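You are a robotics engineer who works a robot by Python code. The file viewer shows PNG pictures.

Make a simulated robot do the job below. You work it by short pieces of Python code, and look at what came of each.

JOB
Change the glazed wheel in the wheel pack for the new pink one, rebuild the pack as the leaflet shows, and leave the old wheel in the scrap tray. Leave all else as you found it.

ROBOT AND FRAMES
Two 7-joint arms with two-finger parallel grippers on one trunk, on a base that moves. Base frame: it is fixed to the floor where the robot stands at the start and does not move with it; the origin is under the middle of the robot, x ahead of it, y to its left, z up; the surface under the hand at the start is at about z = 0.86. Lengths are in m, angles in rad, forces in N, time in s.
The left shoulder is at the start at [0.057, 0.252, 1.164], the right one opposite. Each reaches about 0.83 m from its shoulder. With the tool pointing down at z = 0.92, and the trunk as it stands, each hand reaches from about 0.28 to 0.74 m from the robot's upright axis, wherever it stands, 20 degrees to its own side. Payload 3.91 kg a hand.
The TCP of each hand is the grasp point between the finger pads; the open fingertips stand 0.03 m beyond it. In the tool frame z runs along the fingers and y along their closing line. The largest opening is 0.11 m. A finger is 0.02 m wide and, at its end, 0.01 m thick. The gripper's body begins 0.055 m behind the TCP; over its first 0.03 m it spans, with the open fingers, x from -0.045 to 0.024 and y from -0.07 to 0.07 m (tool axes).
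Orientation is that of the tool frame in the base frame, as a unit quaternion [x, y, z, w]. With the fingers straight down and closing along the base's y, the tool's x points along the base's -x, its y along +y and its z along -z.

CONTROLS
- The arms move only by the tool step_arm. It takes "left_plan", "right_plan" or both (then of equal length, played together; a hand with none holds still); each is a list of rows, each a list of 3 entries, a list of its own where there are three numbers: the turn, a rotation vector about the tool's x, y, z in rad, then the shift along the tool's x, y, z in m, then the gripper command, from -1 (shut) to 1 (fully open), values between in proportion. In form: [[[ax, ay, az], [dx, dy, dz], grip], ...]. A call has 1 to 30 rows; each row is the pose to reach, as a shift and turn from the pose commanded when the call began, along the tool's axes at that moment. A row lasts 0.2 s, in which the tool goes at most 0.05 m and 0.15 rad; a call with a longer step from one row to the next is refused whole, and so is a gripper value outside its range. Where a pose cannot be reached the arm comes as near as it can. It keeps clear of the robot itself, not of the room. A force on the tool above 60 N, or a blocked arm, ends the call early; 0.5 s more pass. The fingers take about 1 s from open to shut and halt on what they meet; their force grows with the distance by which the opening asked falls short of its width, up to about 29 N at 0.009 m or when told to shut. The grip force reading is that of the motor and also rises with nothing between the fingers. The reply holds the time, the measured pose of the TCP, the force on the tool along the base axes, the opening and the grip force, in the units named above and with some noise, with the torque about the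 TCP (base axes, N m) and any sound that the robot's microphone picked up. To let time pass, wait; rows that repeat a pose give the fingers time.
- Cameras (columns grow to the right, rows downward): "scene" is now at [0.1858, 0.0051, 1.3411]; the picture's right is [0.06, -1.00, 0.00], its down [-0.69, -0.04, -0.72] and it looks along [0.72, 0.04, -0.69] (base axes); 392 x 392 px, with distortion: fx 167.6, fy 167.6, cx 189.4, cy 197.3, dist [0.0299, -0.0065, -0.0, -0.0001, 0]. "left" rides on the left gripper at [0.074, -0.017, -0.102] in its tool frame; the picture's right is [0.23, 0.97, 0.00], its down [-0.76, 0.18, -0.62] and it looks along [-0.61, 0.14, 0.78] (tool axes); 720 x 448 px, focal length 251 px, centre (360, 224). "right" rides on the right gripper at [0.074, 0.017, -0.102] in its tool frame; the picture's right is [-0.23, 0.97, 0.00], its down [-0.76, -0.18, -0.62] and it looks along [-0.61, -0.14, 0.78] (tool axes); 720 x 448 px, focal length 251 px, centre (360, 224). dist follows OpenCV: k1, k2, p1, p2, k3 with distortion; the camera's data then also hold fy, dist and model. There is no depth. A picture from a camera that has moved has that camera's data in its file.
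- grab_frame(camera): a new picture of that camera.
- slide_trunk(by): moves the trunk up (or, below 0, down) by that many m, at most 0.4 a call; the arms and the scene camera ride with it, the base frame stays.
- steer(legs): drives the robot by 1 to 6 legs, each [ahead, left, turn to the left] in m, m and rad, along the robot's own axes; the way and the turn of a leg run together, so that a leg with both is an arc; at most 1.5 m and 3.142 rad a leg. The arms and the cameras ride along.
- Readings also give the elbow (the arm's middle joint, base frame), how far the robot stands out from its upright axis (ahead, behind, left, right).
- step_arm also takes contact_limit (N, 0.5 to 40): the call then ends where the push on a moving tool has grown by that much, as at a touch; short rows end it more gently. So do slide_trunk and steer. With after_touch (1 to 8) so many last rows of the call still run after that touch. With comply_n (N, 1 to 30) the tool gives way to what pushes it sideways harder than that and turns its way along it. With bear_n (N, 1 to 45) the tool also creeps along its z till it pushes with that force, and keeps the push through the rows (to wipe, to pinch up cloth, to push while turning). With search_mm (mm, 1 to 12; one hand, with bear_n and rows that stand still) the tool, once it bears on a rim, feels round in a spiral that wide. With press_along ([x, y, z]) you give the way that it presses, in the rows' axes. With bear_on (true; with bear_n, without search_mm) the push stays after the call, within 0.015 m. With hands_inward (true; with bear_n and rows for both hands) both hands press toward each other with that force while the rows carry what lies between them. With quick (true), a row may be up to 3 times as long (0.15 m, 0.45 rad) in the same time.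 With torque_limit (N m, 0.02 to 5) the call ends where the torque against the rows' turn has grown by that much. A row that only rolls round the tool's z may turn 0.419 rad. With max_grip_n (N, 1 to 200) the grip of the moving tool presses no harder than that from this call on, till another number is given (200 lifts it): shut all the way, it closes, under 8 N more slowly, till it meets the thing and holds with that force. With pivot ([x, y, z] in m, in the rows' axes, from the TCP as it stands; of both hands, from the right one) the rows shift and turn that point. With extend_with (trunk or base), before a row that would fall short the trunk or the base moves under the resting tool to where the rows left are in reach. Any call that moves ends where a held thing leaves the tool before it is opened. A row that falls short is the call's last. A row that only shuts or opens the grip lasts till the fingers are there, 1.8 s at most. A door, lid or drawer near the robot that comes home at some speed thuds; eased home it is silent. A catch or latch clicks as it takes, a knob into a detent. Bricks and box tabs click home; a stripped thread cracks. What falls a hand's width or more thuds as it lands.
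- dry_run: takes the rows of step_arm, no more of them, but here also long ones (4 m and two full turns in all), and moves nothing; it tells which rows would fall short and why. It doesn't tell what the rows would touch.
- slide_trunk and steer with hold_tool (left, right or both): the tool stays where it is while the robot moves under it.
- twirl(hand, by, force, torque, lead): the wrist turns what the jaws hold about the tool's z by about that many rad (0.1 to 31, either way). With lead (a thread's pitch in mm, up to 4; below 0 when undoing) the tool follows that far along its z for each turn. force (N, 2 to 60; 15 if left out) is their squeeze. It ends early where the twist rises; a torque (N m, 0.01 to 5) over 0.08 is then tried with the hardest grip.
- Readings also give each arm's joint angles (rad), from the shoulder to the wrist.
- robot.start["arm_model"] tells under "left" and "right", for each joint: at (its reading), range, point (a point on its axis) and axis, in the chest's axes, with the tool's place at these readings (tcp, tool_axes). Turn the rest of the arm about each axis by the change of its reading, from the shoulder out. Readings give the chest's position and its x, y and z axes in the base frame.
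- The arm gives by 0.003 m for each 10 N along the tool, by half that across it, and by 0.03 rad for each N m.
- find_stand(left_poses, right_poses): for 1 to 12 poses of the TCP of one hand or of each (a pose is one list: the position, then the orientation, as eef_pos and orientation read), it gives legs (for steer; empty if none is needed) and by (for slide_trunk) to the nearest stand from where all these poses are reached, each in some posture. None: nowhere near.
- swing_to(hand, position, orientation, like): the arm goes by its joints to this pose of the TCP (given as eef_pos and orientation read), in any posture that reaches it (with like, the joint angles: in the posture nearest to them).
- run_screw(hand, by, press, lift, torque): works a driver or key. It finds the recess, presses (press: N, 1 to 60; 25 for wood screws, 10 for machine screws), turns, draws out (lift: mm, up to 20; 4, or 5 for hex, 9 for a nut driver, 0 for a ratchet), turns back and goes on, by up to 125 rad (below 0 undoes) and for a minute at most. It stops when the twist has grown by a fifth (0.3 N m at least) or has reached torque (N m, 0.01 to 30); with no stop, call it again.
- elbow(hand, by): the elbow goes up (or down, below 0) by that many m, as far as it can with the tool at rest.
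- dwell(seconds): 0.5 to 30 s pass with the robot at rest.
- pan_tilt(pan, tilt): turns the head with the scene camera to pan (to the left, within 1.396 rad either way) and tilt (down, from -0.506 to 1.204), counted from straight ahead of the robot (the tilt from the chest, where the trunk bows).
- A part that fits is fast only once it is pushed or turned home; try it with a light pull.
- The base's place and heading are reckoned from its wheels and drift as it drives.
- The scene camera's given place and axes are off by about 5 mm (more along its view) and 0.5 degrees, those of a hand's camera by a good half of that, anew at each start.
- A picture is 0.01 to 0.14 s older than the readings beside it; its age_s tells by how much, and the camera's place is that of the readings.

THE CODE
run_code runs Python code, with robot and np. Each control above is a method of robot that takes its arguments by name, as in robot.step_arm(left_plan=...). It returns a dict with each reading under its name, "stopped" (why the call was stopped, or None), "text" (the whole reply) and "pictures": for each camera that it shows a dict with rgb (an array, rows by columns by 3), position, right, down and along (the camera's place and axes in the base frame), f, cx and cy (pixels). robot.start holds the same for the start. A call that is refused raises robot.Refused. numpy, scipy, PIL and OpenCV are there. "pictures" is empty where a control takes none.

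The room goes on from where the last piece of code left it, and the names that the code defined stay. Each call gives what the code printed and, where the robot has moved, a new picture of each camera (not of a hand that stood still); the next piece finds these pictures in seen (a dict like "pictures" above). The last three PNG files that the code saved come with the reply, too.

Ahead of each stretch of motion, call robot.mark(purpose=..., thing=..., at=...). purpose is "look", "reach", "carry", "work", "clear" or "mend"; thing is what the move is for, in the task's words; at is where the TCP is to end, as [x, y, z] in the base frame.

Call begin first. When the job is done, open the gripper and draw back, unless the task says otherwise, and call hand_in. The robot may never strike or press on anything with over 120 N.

Request:
begin()

```text
The code runs in /workdir/runs/start0.
t: 0.0
left_eef_pos: [0.3096, 0.1946, 1.2651]
left_orientation: [0.0, 1.0, 0.0, 0.0]
left_force: [-0.6, 0.4, 0.6]
left_torque: [0.02, 0.01, 0.04]
left_opening: 0.1097
left_finger_force: 0.0
left_joint angles: [2.717, 0.805, -1.414, 2.028, 2.363, -1.901, 1.407]
left_elbow: [0.2435, 0.4691, 1.3364]
right_eef_pos: [0.4204, -0.1011, 1.2188]
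right_orientation: [0.0, 1.0, 0.001, 0.0]
right_force: [-0.3, 0.1, -0.3]
right_torque: [0.0, -0.03, 0.03]
right_opening: 0.11
right_finger_force: 0.1
right_joint angles: [2.293, 0.436, -1.19, 1.719, -1.19, 2.011, -1.716]
right_elbow: [0.3507, -0.3678, 1.2688]
trunk travel left (down, up): [-0.425, 0.089]
robot x, y, heading: [0.0018, 0.0, 0.004]
stands out: [0.468, 0.28, 0.539, 0.44]
chest position: [0.0385, 0.0007, 1.172]
chest axes: [[0.913, 0.0, -0.4079], [0.0, 1.0, 0.0], [0.4079, 0.0, 0.913]]
head pan, tilt: [0.061, 0.768]
at 0 s; pictures: scene, right, left
```

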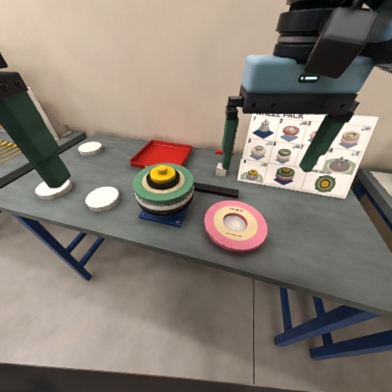

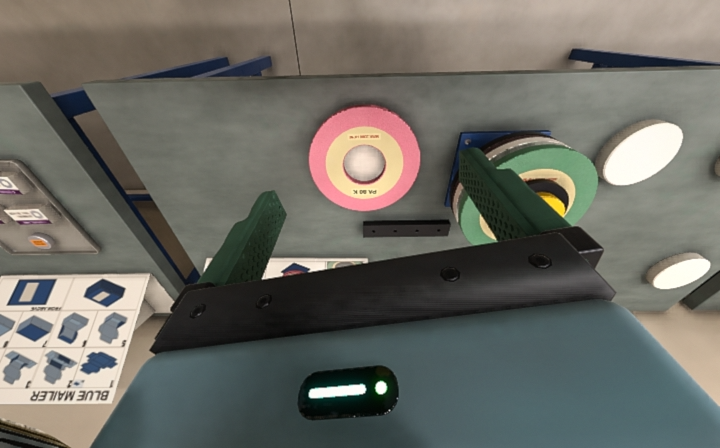

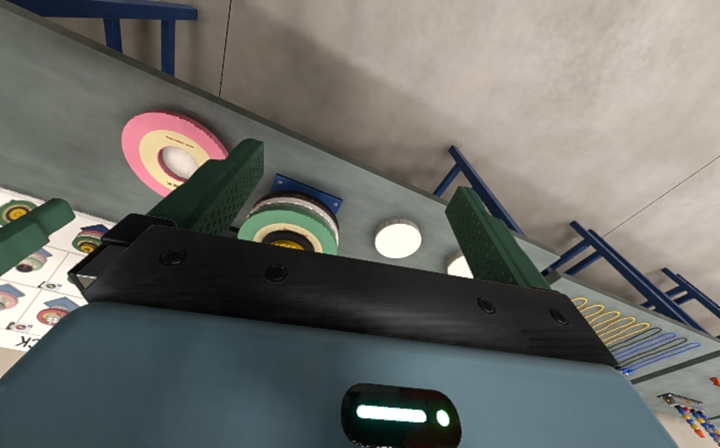

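```python
import numpy as np, cv2
from PIL import Image
print(robot.start.keys())
P=robot.start['pictures']
for k,v in P.items():
    print(k,{a:b for a,b in v.items() if a!='rgb'})
print(robot.start['arm_model'])
def save(img,name,box=None,s=3):
    im=Image.fromarray(img)
    if box: im=im.crop(box)
    im=im.resize((int(im.width*s),int(im.height*s)),Image.BICUBIC)
    im.save(name)
save(P['scene']['rgb'],'a.png',None,3)
save(P['scene']['rgb'],'b.png',(225,100,392,210),7)
save(P['scene']['rgb'],'c.png',(115,130,275,260),7)
```

```text
dict_keys(['stopped', 'text', 't', 'left_eef_pos', 'left_orientation', 'left_force', 'left_torque', 'left_opening', 'left_finger_force', 'left_joint angles', 'left_elbow', 'right_eef_pos', 'right_orientation', 'right_force', 'right_torque', 'right_opening', 'right_finger_force', 'right_joint angles', 'right_elbow', 'trunk travel left (down, up)', 'robot x, y, heading', 'stands out', 'chest position', 'chest axes', 'head pan, tilt', 'pictures', 'arm_model'])
scene {'position': array([0.1858, 0.0051, 1.3411]), 'right': array([ 0.0606, -0.9982,  0.    ]), 'down': array([-0.6935, -0.0421, -0.7192]), 'along': array([ 0.7179,  0.0436, -0.6948]), 'f': 167.6, 'cx': 189.4, 'cy': 197.3, 'fy': 167.6, 'dist': array([ 0.0299, -0.0065, -0.    , -0.0001,  0.    ]), 'model': 'radial', 'age_s': 0.023}
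right {'position': array([ 0.3468, -0.0841,  1.3199]), 'right': array([ 2.292e-01,  9.734e-01, -6.000e-04]), 'down': array([ 0.762 , -0.179 ,  0.6223]), 'along': array([ 0.6056, -0.1432, -0.7828]), 'f': 251.1, 'cx': 360.0, 'cy': 224.0, 'age_s': 0.014}
left {'position': array([0.2372, 0.1775, 1.3674]), 'right': array([-2.281e-01,  9.737e-01, -4.000e-04]), 'down': array([0.7614, 0.1786, 0.6232]), 'along': array([ 0.6068,  0.1419, -0.782 ]), 'f': 251.1, 'cx': 360.0, 'cy': 224.0, 'age_s': 0.035}
{'left': {'at': [2.71678, 0.80407, -1.41372, 2.02807, 2.36283, -1.90136, 1.40674], 'range': [[-1.15192, 2.96706], [-0.40143, 2.56563], [-2.56563, 2.56563], [0.03491, 2.51327], [-2.86234, 2.86234], [-2.00713, 2.00713], [-3.00197, 3.00197]], 'point': [[0.02, 0.182, 0.0], [0.02, 0.252, 0.0], [0.0486, 0.3239, 0.0631], [0.1197, 0.4711, 0.2317], [0.1303, 0.3898, 0.2936], [0.1321, 0.1949, 0.3689], [0.1546, 0.1949, 0.3187]], 'axis': [[0.0, -1.0, 0.0], [-0.9111, 0.0, 0.4122], [-0.286, -0.7202, -0.6321], [0.9463, -0.1086, -0.3044], [-0.0089, 0.9328, -0.3603], [-0.9005, -0.1641, -0.4026], [-0.4083, 0.0008, 0.9129]], 'slides': [False, False, False, False, False, False, False], 'tcp': [0.2097, 0.1947, 0.1954], 'tool_axes': [[-0.9129, -0.0008, -0.4083], [-0.0004, 1.0, -0.001], [0.4083, -0.0008, -0.9129]]}, 'right': {'at': [2.29284, 0.43668, -1.19049, 1.71967, -1.18962, 2.00992, -1.71636], 'range': [[-1.15192, 2.96706], [-0.40143, 2.56563], [-2.56563, 2.56563], [0.03491, 2.51327], [-2.86234, 2.86234], [-2.00713, 2.00713], [-3.00197, 3.00197]], 'point': [[0.02, -0.182, 0.0], [0.02, -0.252, 0.0], [0.0879, -0.2942, 0.0598], [0.2478, -0.3675, 0.2155], [0.2631, -0.2883, 0.2792], [0.2522, -0.1014, 0.3718], [0.2746, -0.1013, 0.3216]], 'axis': [[0.0, -1.0, 0.0], [0.6609, 0.0, -0.7505], [0.6801, -0.4229, 0.5989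], [-0.7315, -0.3365, 0.5931], [-0.0521, 0.8948, 0.4434], [-0.9032, 0.1472, -0.4032], [0.4078, 0.001, -0.9131]], 'slides': [False, False, False, False, False, False, False], 'tcp': [0.3297, -0.1012, 0.1983], 'tool_axes': [[-0.9131, 0.0021, -0.4078], [0.0015, 1.0, 0.0018], [0.4078, 0.001, -0.9131]]}}
at 0 s; pictures: a.png, b.png, c.png
```

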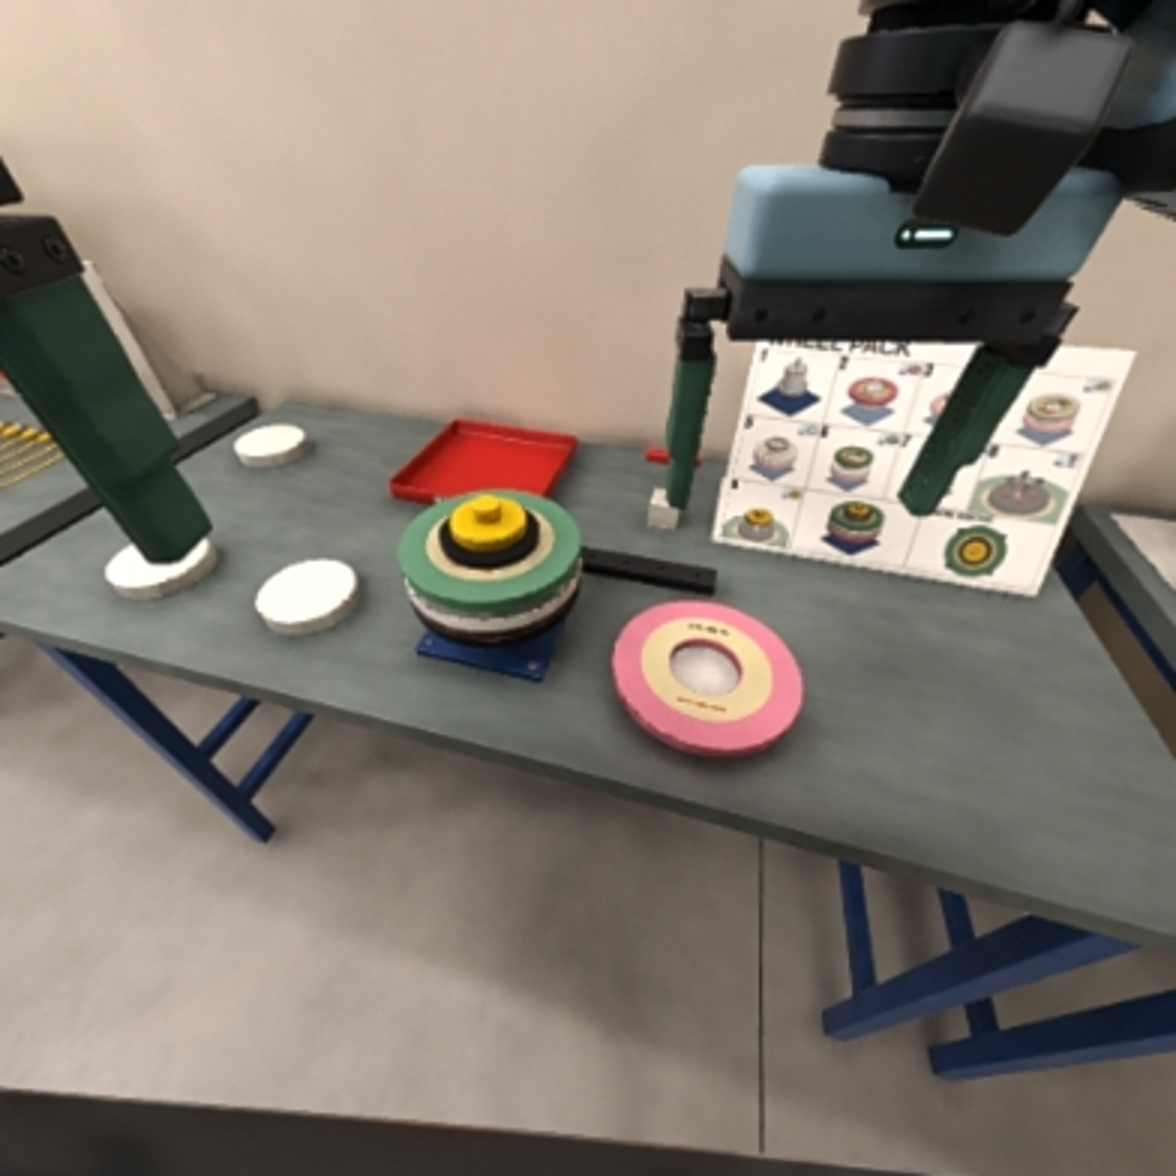

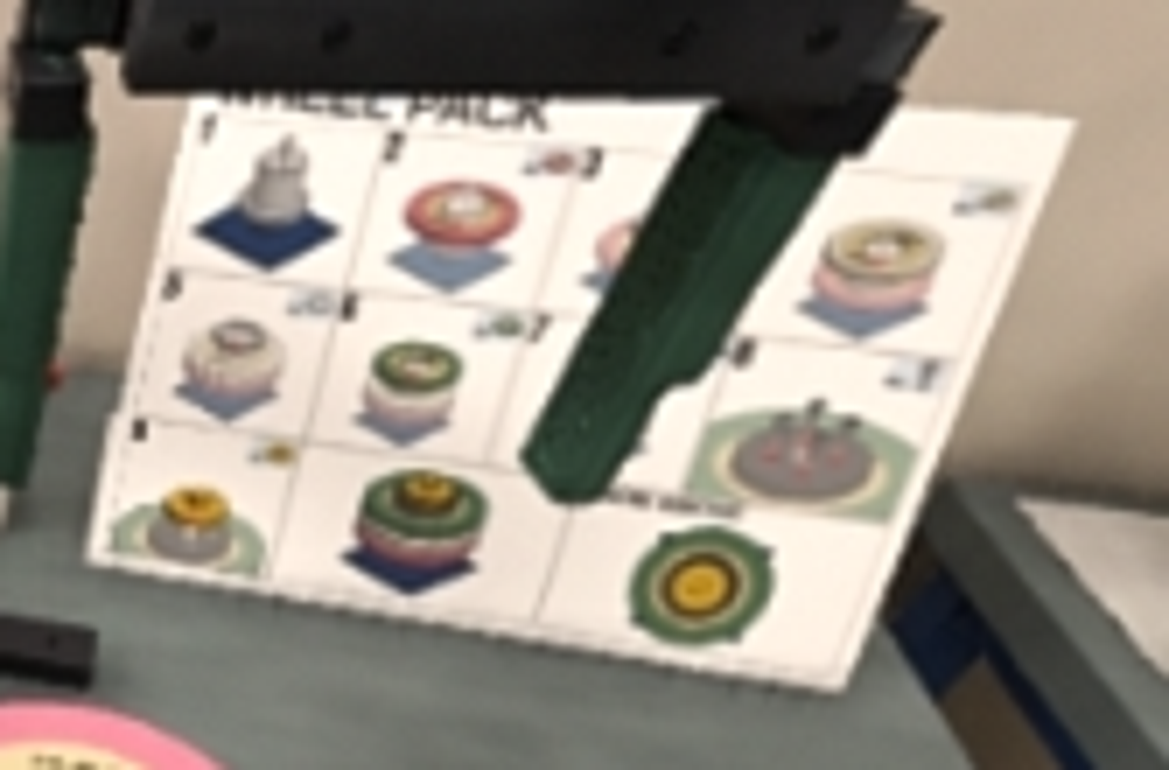

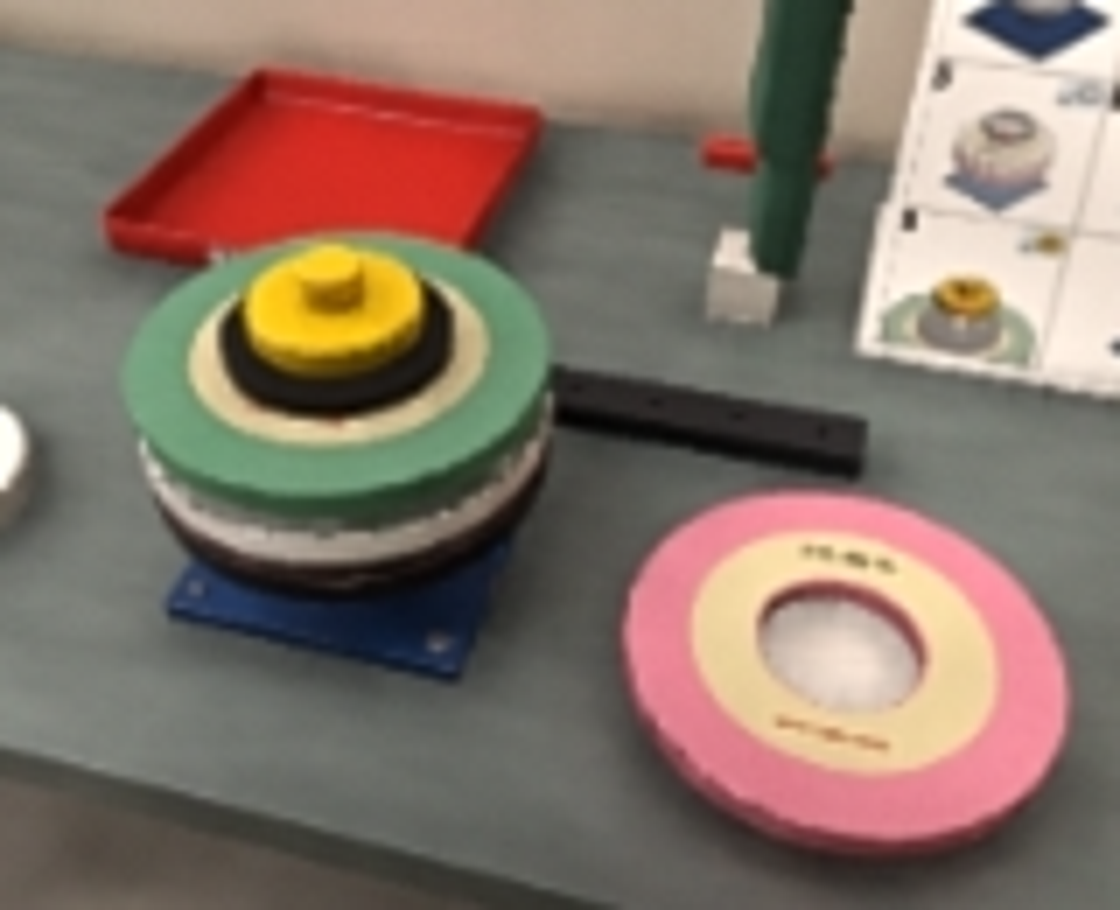

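```python
from scipy.spatial.transform import Rotation as R
def ray(c,u,v):
    x=(u-c['cx'])/c['f']; y=(v-c['cy'])/c.get('fy',c['f'])
    if 'dist' in c:
        K=np.array([[c['f'],0,c['cx']],[0,c.get('fy',c['f']),c['cy']],[0,0,1]])
        x,y=cv2.undistortPoints(np.array([[[u,v]]],float),K,np.array(c['dist'],float))[0,0]
    d=x*np.array(c['right'])+y*np.array(c['down'])+np.array(c['along'])
    return np.array(c['position']),d/np.linalg.norm(d)
def onz(c,u,v,z):
    p,d=ray(c,u,v); return p+d*(z-p[2])/d[2]
def proj(c,X):
    X=np.atleast_2d(X)-c['position']
    x=X@c['right'];y=X@c['down'];z=X@c['along']
    x=x/z;y=y/z
    if 'dist' in c:
        k1,k2,p1,p2,k3=c['dist']; r2=x*x+y*y; s=1+k1*r2+k2*r2**2+k3*r2**3
        x,y=x*s+2*p1*x*y+p2*(r2+2*x*x), y*s+p1*(r2+2*y*y)+2*p2*x*y
    return np.stack([c['cx']+c['f']*x,c['cy']+c.get('fy',c['f'])*y],1)
def tri(obs):
    A=np.zeros((3,3));b=np.zeros(3)
    for c,u,v in obs:
        p,d=ray(c,u,v);M=np.eye(3)-np.outer(d,d);A+=M;b+=M@p
    X=np.linalg.solve(A,b)
    return X,[np.round(proj(c,X)[0]-[u,v],1) for c,u,v in obs]
S0=P['scene'];R0=P['right'];L0=P['left']
print('pink',tri([(S0,235.2,222),(R0,364,163),(L0,179,160)]))
print('base corner',tri([(S0,181,226),(R0,460,132),(L0,277,174)]))
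print('base corner',tri([(S0,139,217),(R0,550,130),(L0,343,200)]))
print('puck',tri([(S0,102,197),(R0,643,152),(L0,398,240)]))
print('rack end',tri([(S0,238.5,190),(R0,363,237)]))
for n,u,v,z in [('tray',130.5,165,.86),('tray',153,141,.88),('tray',192,146,.88),('key blk',221,176,.86),('leaf',237,180,.86),('leaf',346,199,.86),('p2',53,188,.875),('p3',90,147,.875),('edge',0,210,.86),('edge',391,308,.86)]:
    print(n,onz(S0,u,v,z))
save(R0['rgb'],'a.png',(280,70,720,300),3)
save(L0['rgb'],'b.png',(0,80,500,360),3)
```

```text
pink (array([ 0.53042295, -0.12281824,  0.90253829]), [array([-0.1,  0.5]), array([-1.4, -2.9]), array([0.2, 3.6])])
base corner (array([0.53607135, 0.0564553 , 0.8597169 ]), [array([-0.2,  0.1]), array([-0.3, -0.4]), array([-0.1,  0.6])])
base corner (array([0.56859715, 0.21358655, 0.8604631 ]), [array([ 0.1, -0.3]), array([-0.4, -0.7]), array([0.2, 0.2])])
puck (array([0.64081737, 0.37399302, 0.882891  ]), [array([ 0.4, -0.1]), array([0.7, 0.2]), array([ 0.3, -0.4])])
rack end (array([ 0.74109305, -0.17160888,  0.86132808]), [array([-0.4, -0.3]), array([-0.8, -0.3])])
tray [0.90267777 0.3514118  0.86      ]
tray [1.13647087 0.28263925 0.88      ]
tray [1.08859977 0.04487701 0.88      ]
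key blk [ 0.83731252 -0.10569277  0.86      ]
leaf [ 0.81082908 -0.17690342  0.86      ]
leaf [ 0.7111451  -0.59186817  0.86      ]
p2 [0.68865686 0.60580157 0.875     ]
p3 [1.04552865 0.62577497 0.875     ]
edge [0.57181176 0.73768007 0.86      ]
edge [ 0.32942669 -0.47252697  0.86      ]
at 0 s; pictures: a.png, b.png
```

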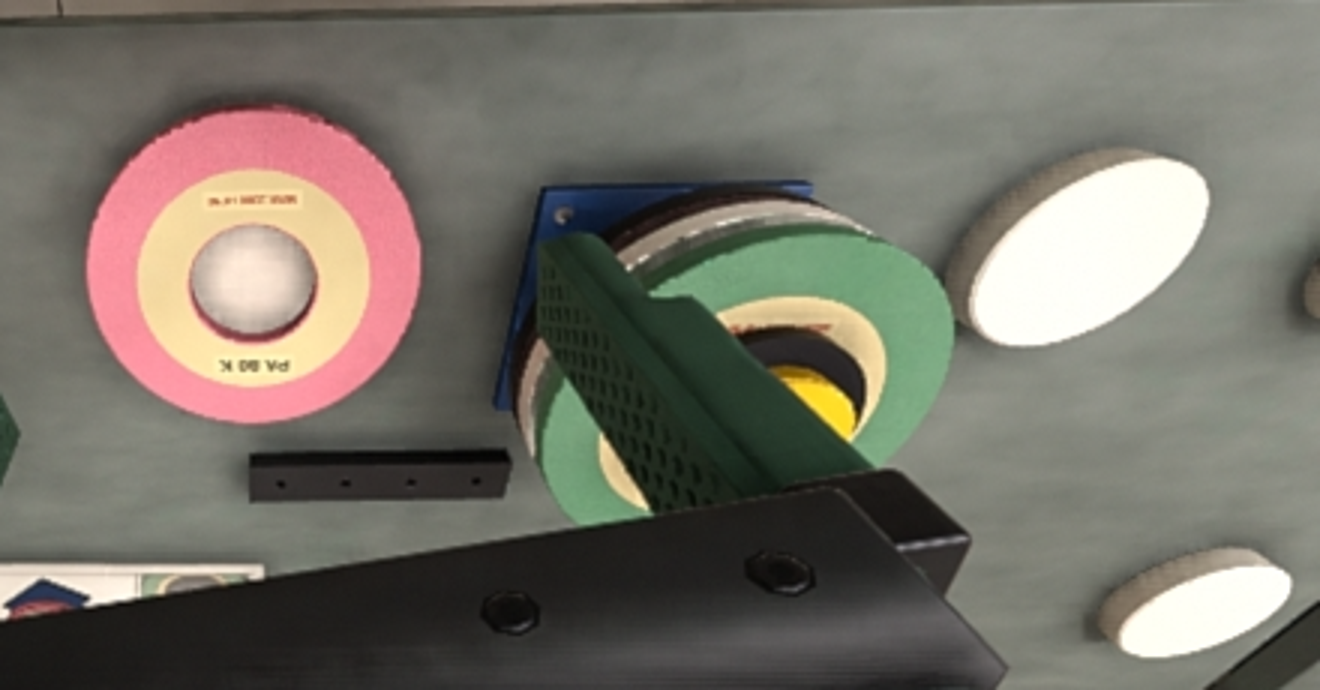

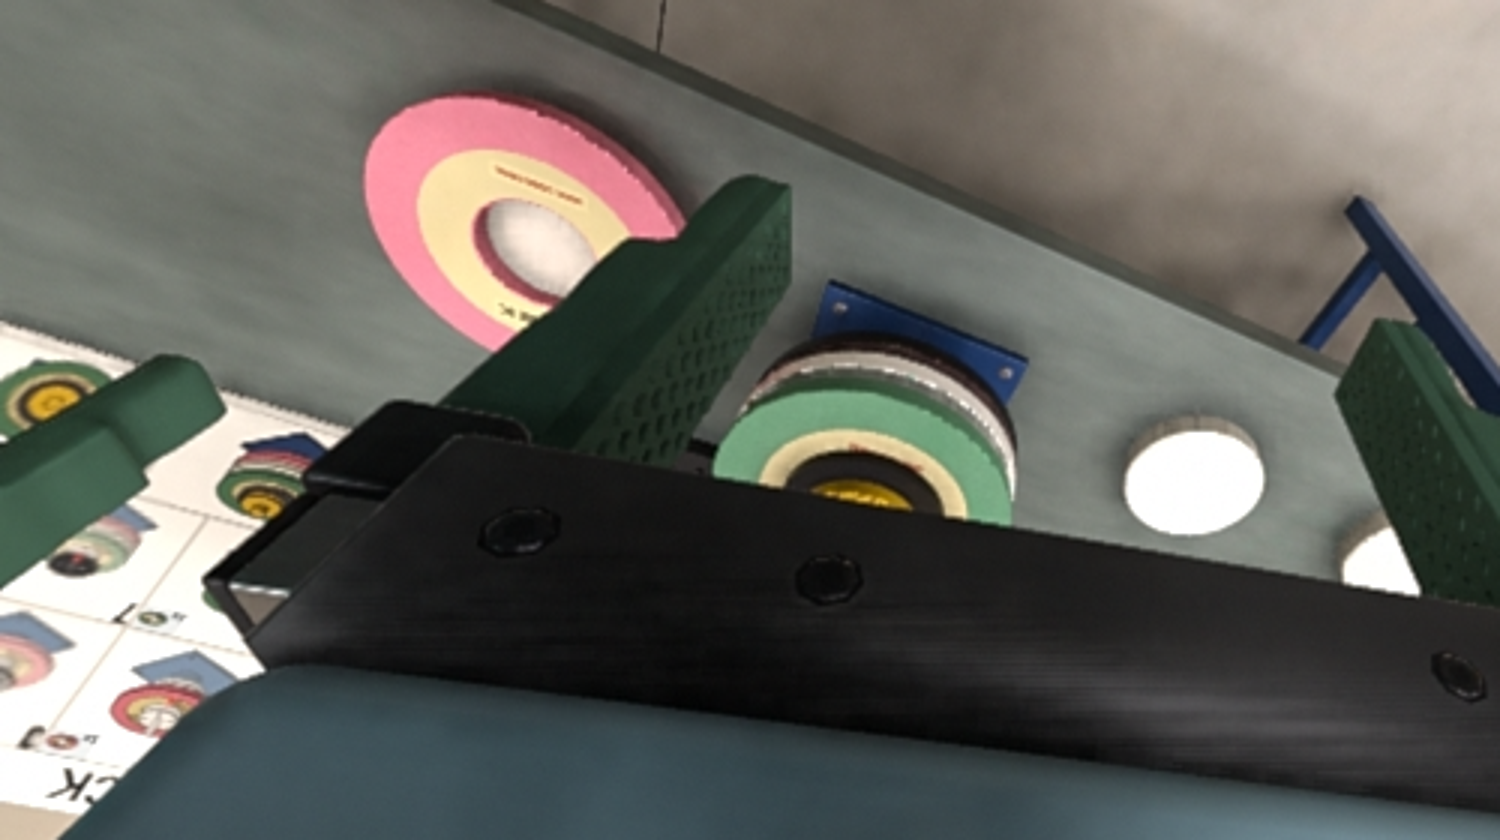

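```python
ST={'last':robot.start}
def upd(r):
    ST['last']=r; return r
def pose(h,r=None):
    r=r or ST['last']
    return np.array(r[h+'_eef_pos'],float),R.from_quat(r[h+'_orientation'])
CMD={h:pose(h) for h in('left','right')}
GR={'left':1.0,'right':1.0}
def sync(h=None):
    for k in ([h] if h else ['left','right']): CMD[k]=pose(k)
def frame(z,y):
    z=np.array(z,float);z/=np.linalg.norm(z);y=np.array(y,float);y-=z*(y@z);y/=np.linalg.norm(y)
    return R.from_matrix(np.stack([np.cross(y,z),y,z],1))
def ori(yaw=0,pitch=0,roll=0):
    # degrees; yaw about base z; pitch: fingers swing from down toward ahead; roll about tool z
    return R.from_euler('z',yaw,degrees=True)*R.from_euler('y',-pitch,degrees=True)*R.from_quat([0,1,0,0])*R.from_euler('z',roll,degrees=True)
def rows_from(h,poses,grips):
    p0,r0=CMD[h];out=[]
    for (p,r),g in zip(poses,grips):
        out.append([[float(x) for x in (r0.inv()*r).as_rotvec()],[float(x) for x in r0.inv().apply(np.array(p)-p0)],float(np.clip(g,-1,1))])
    return out
def show(r,hs=('left','right')):
    print('t',r.get('t'),'stopped',r.get('stopped'))
    for h in hs:
        if h+'_eef_pos' in r: print(h,r[h+'_eef_pos'],r[h+'_orientation'],'F',r[h+'_force'],'T',r[h+'_torque'],'open',r[h+'_opening'],'gf',r[h+'_finger_force'])
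    base={'stopped','text','t','pictures','trunk travel left (down, up)','robot x, y, heading','stands out','chest position','chest axes','head pan, tilt'}
    for k,v in r.items():
        if k not in base and not k.startswith('left_') and not k.startswith('right_'): print('  ',k,':',v)
def campose(h,p,r):
    s=1 if h=='right' else -1
    c0=robot.start['pictures'][h];p0,r0=pose(h,robot.start)
    M=r*r0.inv()
    return dict(position=p+M.apply(c0['position']-p0),right=M.apply(c0['right']),down=M.apply(c0['down']),along=M.apply(c0['along']),f=c0['f'],cx=c0['cx'],cy=c0['cy'])
BL=onz(S0,237,180,.86);BR=onz(S0,346,199,.86);e=(BR-BL)/np.linalg.norm(BR-BL)
p,d=ray(S0,378.5,117);t=((BR-p)@e)/(d@e);TR=p+t*d;TL=TR+BL-BR
print(BL,BR,TR,TL,np.linalg.norm(TR-BR))
LC=(BL+TR)/2
for pos,o in [((0.60,-0.33,1.10),ori(-13,48)),((0.62,-0.36,1.08),ori(-5,50)),((0.63,-0.37,1.06),ori(-5,50))]:
    c=campose('right',np.array(pos),o);print(c['position'],proj(c,np.array([BL,BR,TR,TL,LC])).round())
    print(robot.dry_run(right_plan=rows_from('right',[(pos,o)],[1]))['text'])
```

```text
[ 0.81082908 -0.17690342  0.86      ] [ 0.7111451  -0.59186817  0.86      ] [ 0.86685687 -0.62927368  1.11967929] [ 0.96654086 -0.21430894  1.11967929] 0.30508795446199205
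[ 0.48270231 -0.28526504  1.11293076] [[517. -12.]
 [185.  84.]
 [271. 262.]
 [505. 222.]
 [362. 160.]]
every row is in reach
[ 0.49724384 -0.33199235  1.08858297] [[524.  -5.]
 [144.  61.]
 [247. 273.]
 [494. 229.]
 [356. 163.]]
every row is in reach
[ 0.50724384 -0.34199235  1.06858297] [[542.   1.]
 [143.  71.]
 [250. 285.]
 [504. 240.]
 [364. 174.]]
every row is in reach
at 0 s; pictures: scene
```

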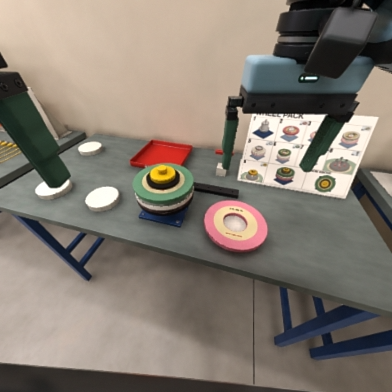

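```python
from scipy.spatial.transform import Slerp
from scipy.interpolate import PchipInterpolator
def path(h,wps,vmax=0.04,wmax=0.12,n=None,start=None,ease=True):
    """wps: list of (pos, rot or None, grip or None). smooth path through them"""
    p0,r0=start or CMD[h]
    Ps=[np.array(p0)];Rs=[r0];Gs=[GR[h]]
    for w in wps:
        Ps.append(np.array(w[0],float));Rs.append(w[1] if len(w)>1 and w[1] is not None else Rs[-1]);Gs.append(w[2] if len(w)>2 and w[2] is not None else Gs[-1])
    L=[max(np.linalg.norm(Ps[i+1]-Ps[i])/vmax,(Rs[i].inv()*Rs[i+1]).magnitude()/wmax,0.3) for i in range(len(wps))]
    s=np.r_[0,np.cumsum(L)]
    fp=PchipInterpolator(s,np.array(Ps)) if len(Ps)>2 else (lambda x:np.array([np.interp(x,s,np.array(Ps)[:,k]) for k in range(3)]).T)
    sl=Slerp(s,R.concatenate(Rs))
    N=n or int(np.ceil(s[-1]+(2 if ease else 0)))
    while True:
        if ease and N>=4:
            w=np.ones(N);w[0]=w[-1]=0.35;w[1]=w[-2]=0.75
        else: w=np.ones(N)
        x=np.clip(np.cumsum(w)/w.sum()*s[-1],0,s[-1])
        pp=np.array(fp(x));rr=sl(x)
        dp=np.linalg.norm(np.diff(np.vstack([Ps[0],pp]),axis=0),axis=1).max()
        ra=R.concatenate([r0,rr]);dr=(ra[:-1].inv()*ra[1:]).magnitude().max()
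        if (dp<0.049 and dr<0.147) or n: break
        N+=1
    gg=np.interp(x,s,Gs)
    return [(pp[i],rr[i]) for i in range(N)],list(gg)
def play(plans,dry=False,quiet=False,**kw):
    N=max(len(v[0]) for v in plans.values());r=None
    for h,(ps,gs) in plans.items():
        while len(ps)<N: ps.append(ps[-1]);gs.append(gs[-1])
    if dry:
        k=np.unique(np.linspace(0,N-1,min(N,30)).round().astype(int))
        r=robot.dry_run(**{h+'_plan':rows_from(h,[ps[i] for i in k],[gs[i] for i in k]) for h,(ps,gs) in plans.items()});print(r['text']);return r
    nch=int(np.ceil(N/30));b=np.linspace(0,N,nch+1).round().astype(int)
    for i,j in zip(b[:-1],b[1:]):
        r=upd(robot.step_arm(**{h+'_plan':rows_from(h,ps[i:j],gs[i:j]) for h,(ps,gs) in plans.items()},**kw))
        for h,(ps,gs) in plans.items():
            GR[h]=gs[j-1]
            m=pose(h)
            if r['stopped'] or any(k in kw for k in('bear_n','comply_n','extend_with')) or np.linalg.norm(m[0]-ps[j-1][0])>0.012: CMD[h]=m
            else: CMD[h]=(np.array(ps[j-1][0]),ps[j-1][1])
        if r['stopped']: break
    if not quiet: show(r,list(plans))
    return r
def go(h,wps,vmax=0.04,wmax=0.12,n=None,ease=True,**kw):
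    return play({h:path(h,wps,vmax,wmax,n,ease=ease)},**kw)
pos,o=np.array([0.665,-0.375,1.075]),ori(-7,57,-6)
c=campose('right',pos,o);print(c['position'],proj(c,np.array([BL,BR,TR,TL,LC])).round())
go('right',[(pos,o)],dry=True)
```

```text
[ 0.54147753 -0.35034801  1.06714834] [[599. -76.]
 [ 70. -38.]
 [224. 250.]
 [501. 220.]
 [358. 134.]]
every row is in reach
at 0 s; pictures: scene
```

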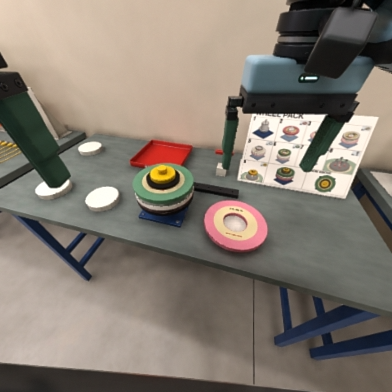

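```python
pos,o=np.array([0.64,-0.37,1.075]),ori(-6,48,0)
c=campose('right',pos,o);print(c['position'],proj(c,np.array([BL,BR,TR,TL,LC])).round())
robot.mark(purpose='look',thing='leaflet',at=list(pos))
r=go('right',[(pos,o)])
f=robot.grab_frame(camera='right');LF=f['pictures']['right']
save(LF['rgb'][::-1,::-1].copy(),'a.png',(150,150,620,448),3)
```

```text
[ 0.51812481 -0.33989348  1.08793076] [[546. -14.]
 [144.  61.]
 [248. 282.]
 [511. 237.]
 [364. 167.]]
t 2.9 stopped None
right [0.6393, -0.3703, 1.0768] [0.049, 0.913, -0.022, 0.405] F [0.5, -0.4, 0.3] T [0.01, 0.0, -0.01] open 0.11 gf 0.0
   right joints allow a turn about the tool's z of : [5.934, -0.873]
at 3 s; pictures: scene, right, a.png
```

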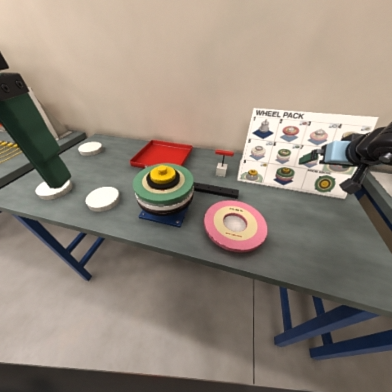

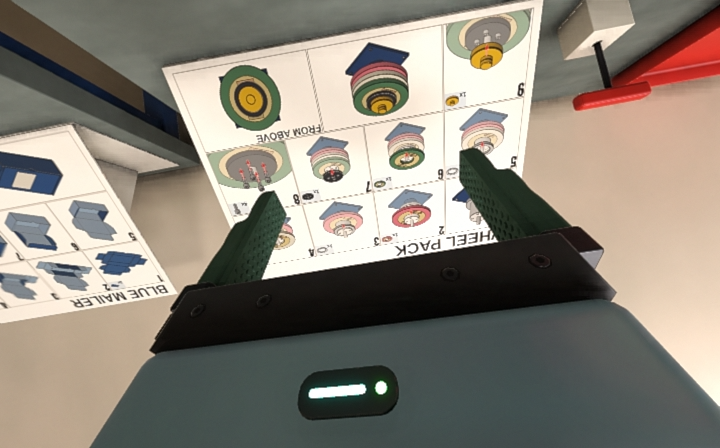

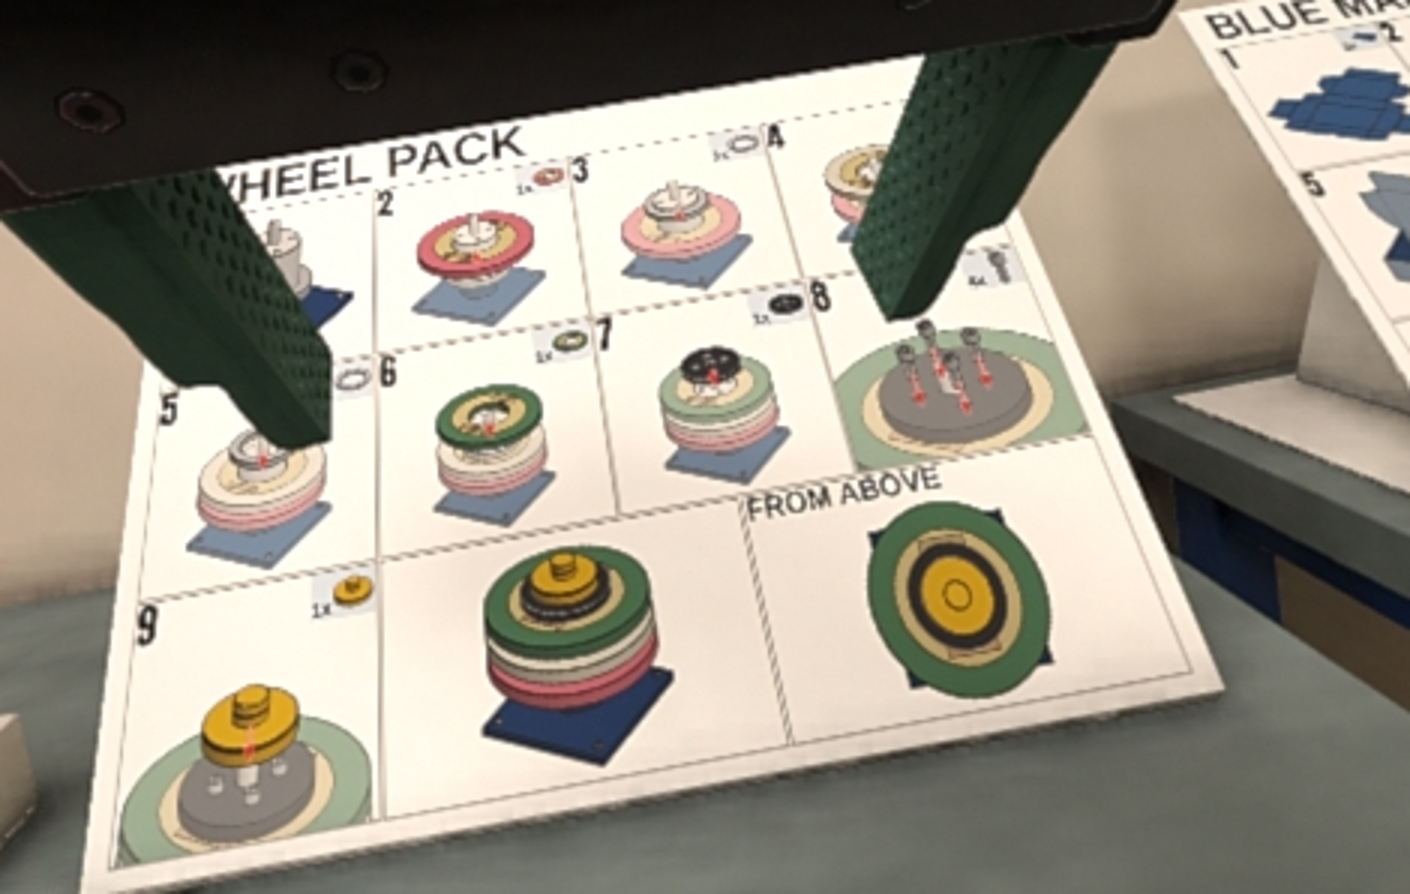

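```python
def avg(cam,n=6):
    fs=[robot.grab_frame(camera=cam)['pictures'][cam] for i in range(n)]
    c=dict(fs[-1]);c['rgb']=np.mean([f['rgb'].astype(float) for f in fs],0).round().astype(np.uint8)
    for k in('position','right','down','along'): c[k]=np.mean([f[k] for f in fs],0)
    return c
LF=avg('right');S1=avg('scene')
def rect(c,O,ex,ey,W,H,res):
    gx,gy=np.meshgrid(np.arange(int(W/res))*res,np.arange(int(H/res))*res)
    X=O+gx[...,None]*ex+gy[...,None]*ey
    uv=proj(c,X.reshape(-1,3)).reshape(gx.shape+(2,)).astype(np.float32)
    return cv2.remap(c['rgb'],uv[...,0],uv[...,1],cv2.INTER_CUBIC)
ey=(BR-TR)/np.linalg.norm(BR-TR)
im=rect(LF,TL,e,ey,0.44,0.32,0.0003);Image.fromarray(im).save('a.png')
save(LF['rgb'][::-1,::-1].copy(),'b.png',(290,190,530,320),6)
save(S1['rgb'],'c.png',(120,100,392,260),5)
```

```text
at 3 s; pictures: a.png, b.png, c.png
```

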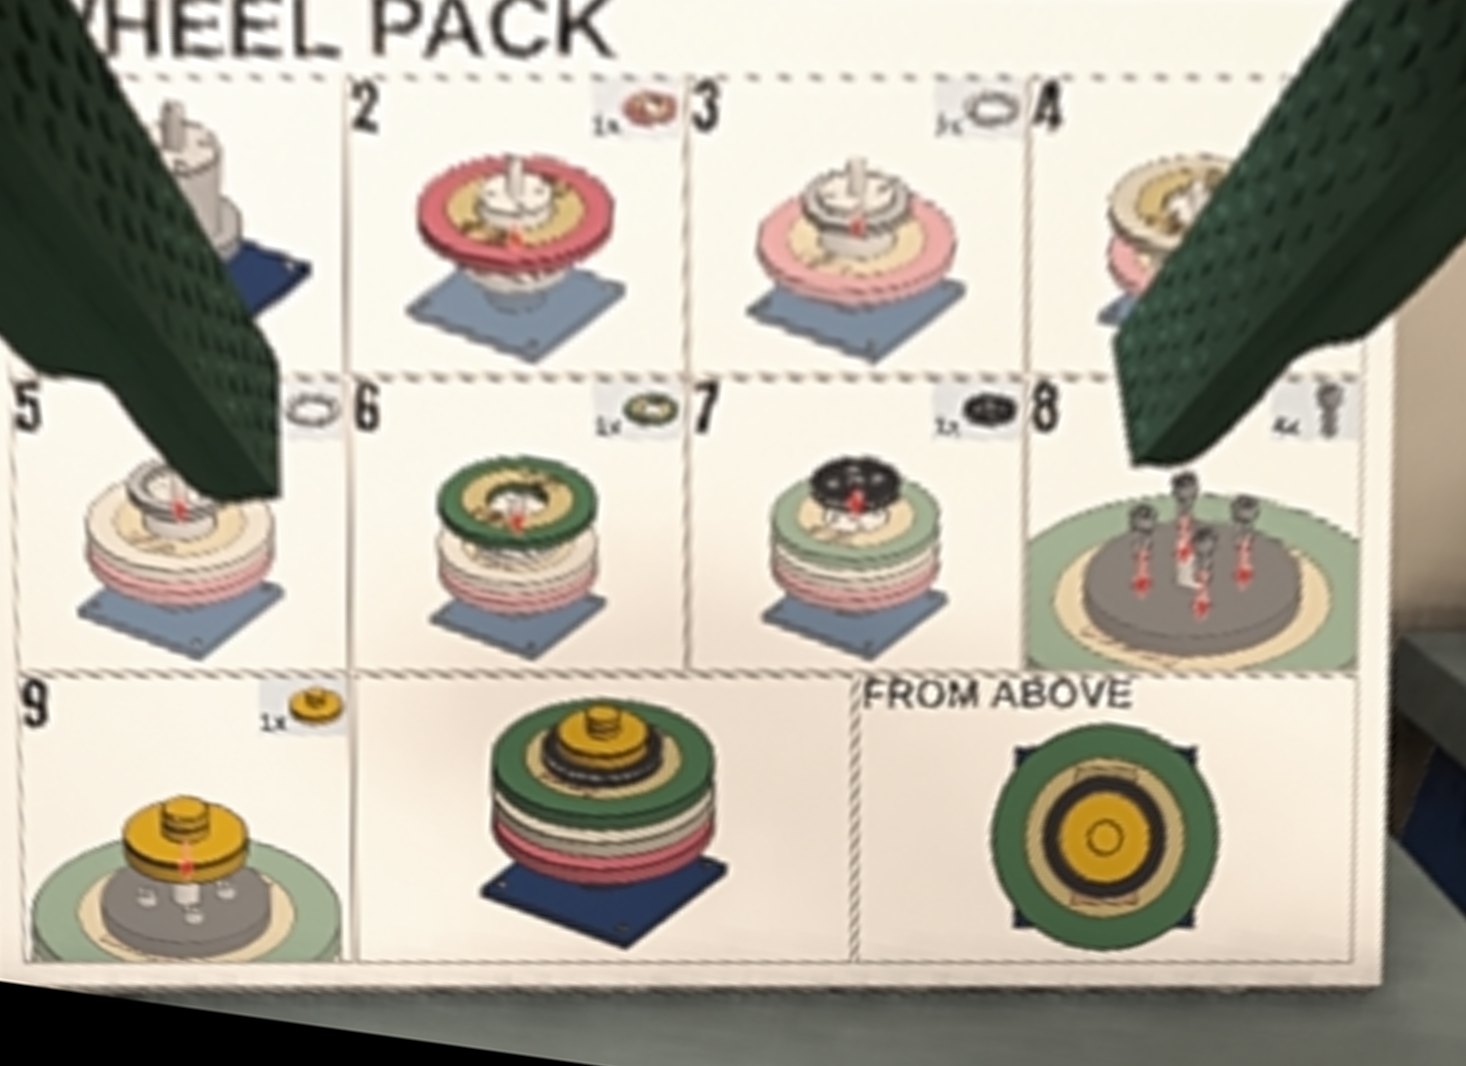

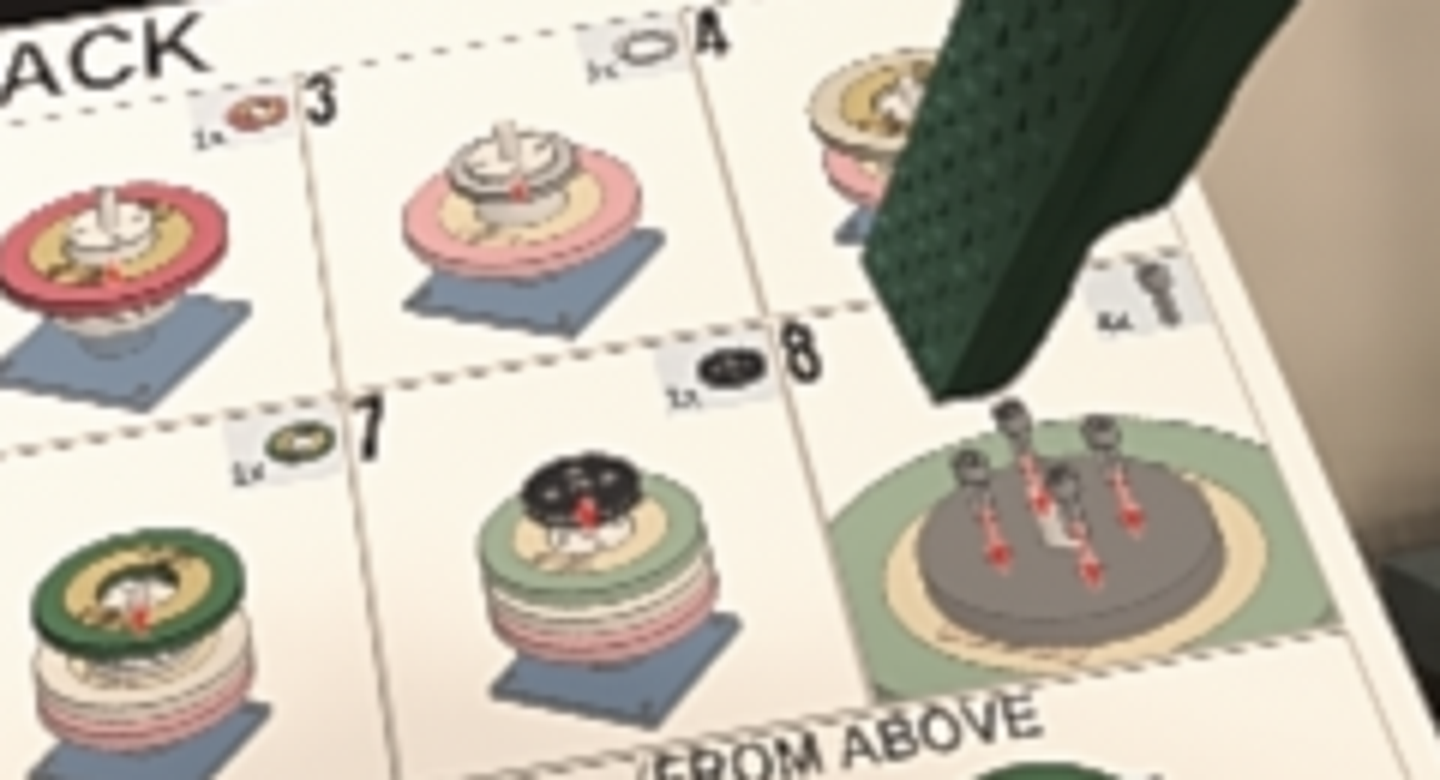

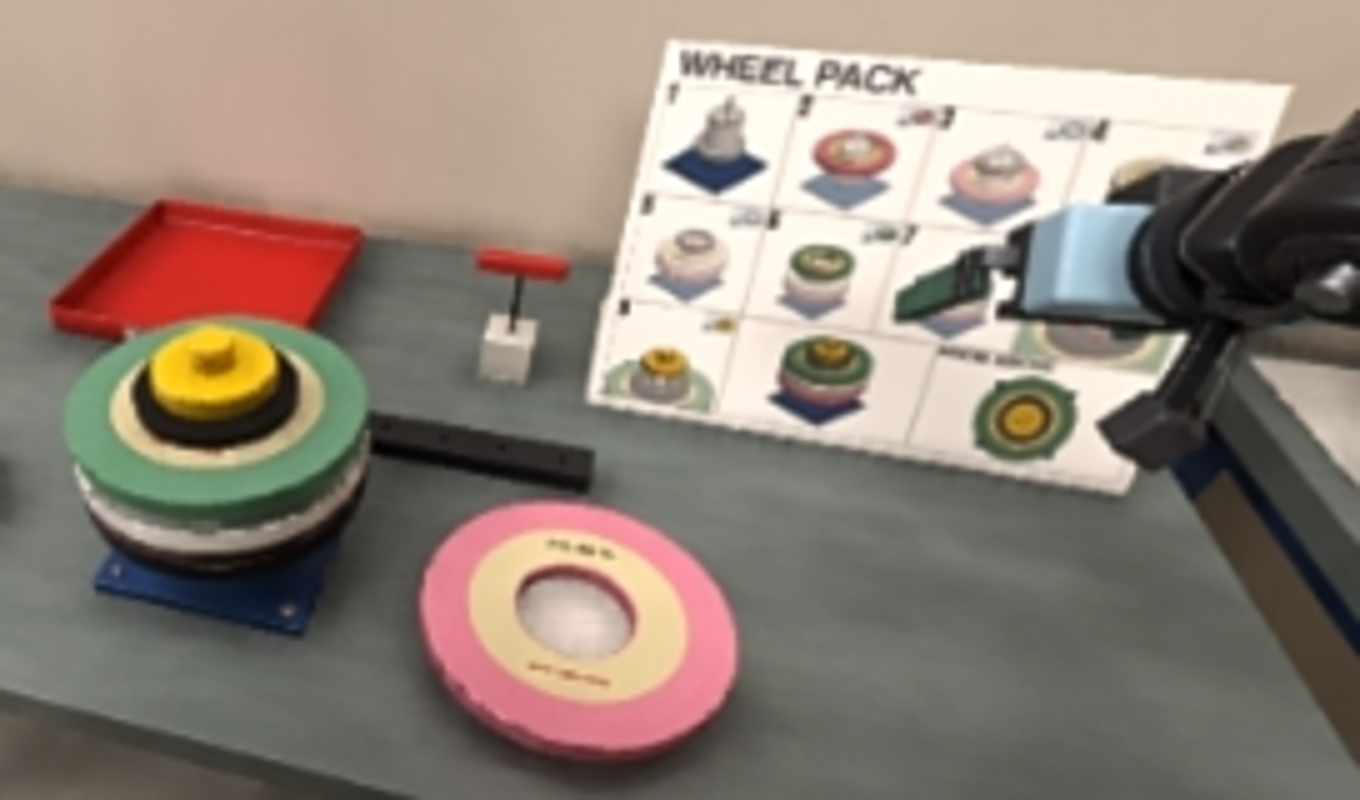

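```python
from scipy.optimize import least_squares
from scipy.ndimage import map_coordinates
def circ(C,r,n=120,a0=0,a1=360):
    a=np.radians(np.linspace(a0,a1,n));return np.array(C)+r*np.stack([np.cos(a),np.sin(a),0*a],1)
def overlay(c,curves,name,box=None,s=4,pts=None,flip=False):
    box=box or (0,0,c['rgb'].shape[1],c['rgb'].shape[0])
    im=np.array(Image.fromarray(c['rgb']).crop(box).resize((int((box[2]-box[0])*s),int((box[3]-box[1])*s)),Image.BICUBIC))
    cols=[(0,255,255),(255,0,0),(0,0,255),(255,0,255),(0,255,0),(255,128,0)]
    for i,X in enumerate(curves):
        uv=(proj(c,X)+0.5-np.array(box[:2]))*s-0.5
        for q in uv:
            if np.all(np.abs(q)<1e4): cv2.circle(im,tuple(int(round(x)) for x in q),1,cols[i%6],-1)
    if flip: im=im[::-1,::-1].copy()
    if name: Image.fromarray(im).save(name)
    return im
def fitcirc(obs,x0,fix={}):
    # obs: list of (cam, Nx2 pixel points); x0=[x,y,z,r]
    rays=[(np.array([ray(c,u,v)[1] for u,v in pts]),c['position'],c['f']) for c,pts in obs]
    idx=[i for i in range(4) if i not in fix]
    def full(x):
        y=np.array(x0,float);y[idx]=x
        for k,v in fix.items(): y[k]=v
        return y
    def res(x):
        y=full(x);out=[]
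        for d,p,f in rays:
            X=p+d*((y[2]-p[2])/d[:,2])[:,None];out.append(np.linalg.norm(X[:,:2]-y[:2],axis=1)-y[3])
        return np.concatenate(out)*1000
    s=least_squares(res,np.array(x0,float)[idx],loss='soft_l1',f_scale=0.5)
    return full(s.x),np.median(np.abs(s.fun))
def edges(c,C,r,w=4,a0=0,a1=360,n=90,fn=None,thr=12,sign=0):
    X=circ(C,r,n,a0,a1);uv=proj(c,X);uv2=proj(c,circ(C,r,n,a0+0.5,a1+0.5));t=uv2-uv;t/=np.linalg.norm(t,axis=1)[:,None];nn=np.stack([t[:,1],-t[:,0]],1)
    out=proj(c,circ(C,r*1.01,n,a0,a1))-uv;nn*=np.sign((nn*out).sum(1))[:,None]
    img=c['rgb'].astype(float);img=fn(img)[...,None] if fn else img
    ss=np.arange(-w-1,w+1.01,0.25);pts=[]
    for q,m in zip(uv,nn):
        if not(2<q[0]<img.shape[1]-3 and 2<q[1]<img.shape[0]-3): continue
        xy=q+ss[:,None]*m
        pr=np.stack([map_coordinates(img[...,k],[xy[:,1],xy[:,0]],order=1,mode='nearest') for k in range(img.shape[2])],1)
        d=pr[8:]-pr[:-8]
        g=np.linalg.norm(d,axis=1) if not sign else np.maximum(sign*d.mean(1),0)
        i=g.argmax()
        if g[i]<thr or i==0 or i==len(g)-1: continue
        lo,hi=max(i-4,0),min(i+5,len(g));ww=np.maximum(g[lo:hi]-0.7*g[i],0)
        pts.append(q+m*(ww@ss[4:-4][lo:hi])/ww.sum())
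    return np.array(pts)
def refine(cams,x0,ws=(4,2,1.5),fix={},**kw):
    x=np.array(x0,float)
    for w in ws:
        obs=[]
        for c in cams:
            c,a0,a1=c if isinstance(c,tuple) else (c,0,360)
            p=edges(c,x[:3],x[3],w,a0,a1,**kw)
            if len(p): obs.append((c,p))
        x,e=fitcirc(obs,x,fix)
    return x.round(4),round(e,2),[len(p) for c,p in obs]
print('pink label',refine([S1,R0],[0.53,-0.123,0.903,0.07]))
print('pink outer',refine([(S1,-100,100),(R0,-100,100)],[0.53,-0.123,0.903,0.10]))
print('pink bore',refine([(S1,100,260),(R0,100,260)],[0.53,-0.123,0.903,0.038]))
print('knob',onz(S1,162.5,169.2,1.03),onz(S1,162.5,169.2,1.05))
for z in(0.98,1.0,1.02): print(z,[onz(S1,u,v,z).round(3) for u,v in[(133,181),(194,180),(163,163.5),(163,200)]])
print('key',tri([(S1,224.6,152.2),(LF,611,101)]),tri([(S1,215.5,151.5),(LF,650,92)]),tri([(S1,234,153.3),(LF,573,106)]))
print('key hole',tri([(S1,222.7,165.6),(LF,596,43)]))
save(LF['rgb'],'a.png',(530,0,720,130),6)
```

```text
pink label (array([ 0.5461, -0.125 ,  0.8903,  0.0719]), np.float64(0.63), [81, 81])
pink outer (array([ 0.5447, -0.1243,  0.8917,  0.1019]), np.float64(0.52), [90, 90])
pink bore (array([ 0.5236, -0.1238,  0.8924,  0.0311]), np.float64(0.93), [71, 35])
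knob [0.63296316 0.11951979 1.03      ] [0.6042576  0.11218925 1.05      ]
0.98 [array([0.628, 0.227, 0.98 ]), array([0.647, 0.017, 0.98 ]), array([0.743, 0.143, 0.98 ]), array([0.543, 0.108, 0.98 ])]
1.0 [array([0.604, 0.214, 1.   ]), array([0.621, 0.016, 1.   ]), array([0.712, 0.135, 1.   ]), array([0.523, 0.102, 1.   ])]
1.02 [array([0.579, 0.202, 1.02 ]), array([0.596, 0.016, 1.02 ]), array([0.682, 0.127, 1.02 ]), array([0.503, 0.096, 1.02 ])]
key (array([ 0.86178378, -0.10928356,  0.97619891]), [array([ 0.3, -1. ]), array([ 1.4, -4.1])]) (array([ 0.86640018, -0.06989118,  0.97574044]), [array([ 0.3, -0.9]), array([ 1.6, -4.1])]) (array([ 0.8563931 , -0.14927387,  0.97381795]), [array([ 0.3, -0.7]), array([ 0.8, -2.9])])
key hole (array([ 0.86221801, -0.11008289,  0.90578196]), [array([ 0.1, -0.6]), array([ 0.7, -3. ])])
at 3 s; pictures: a.png
```

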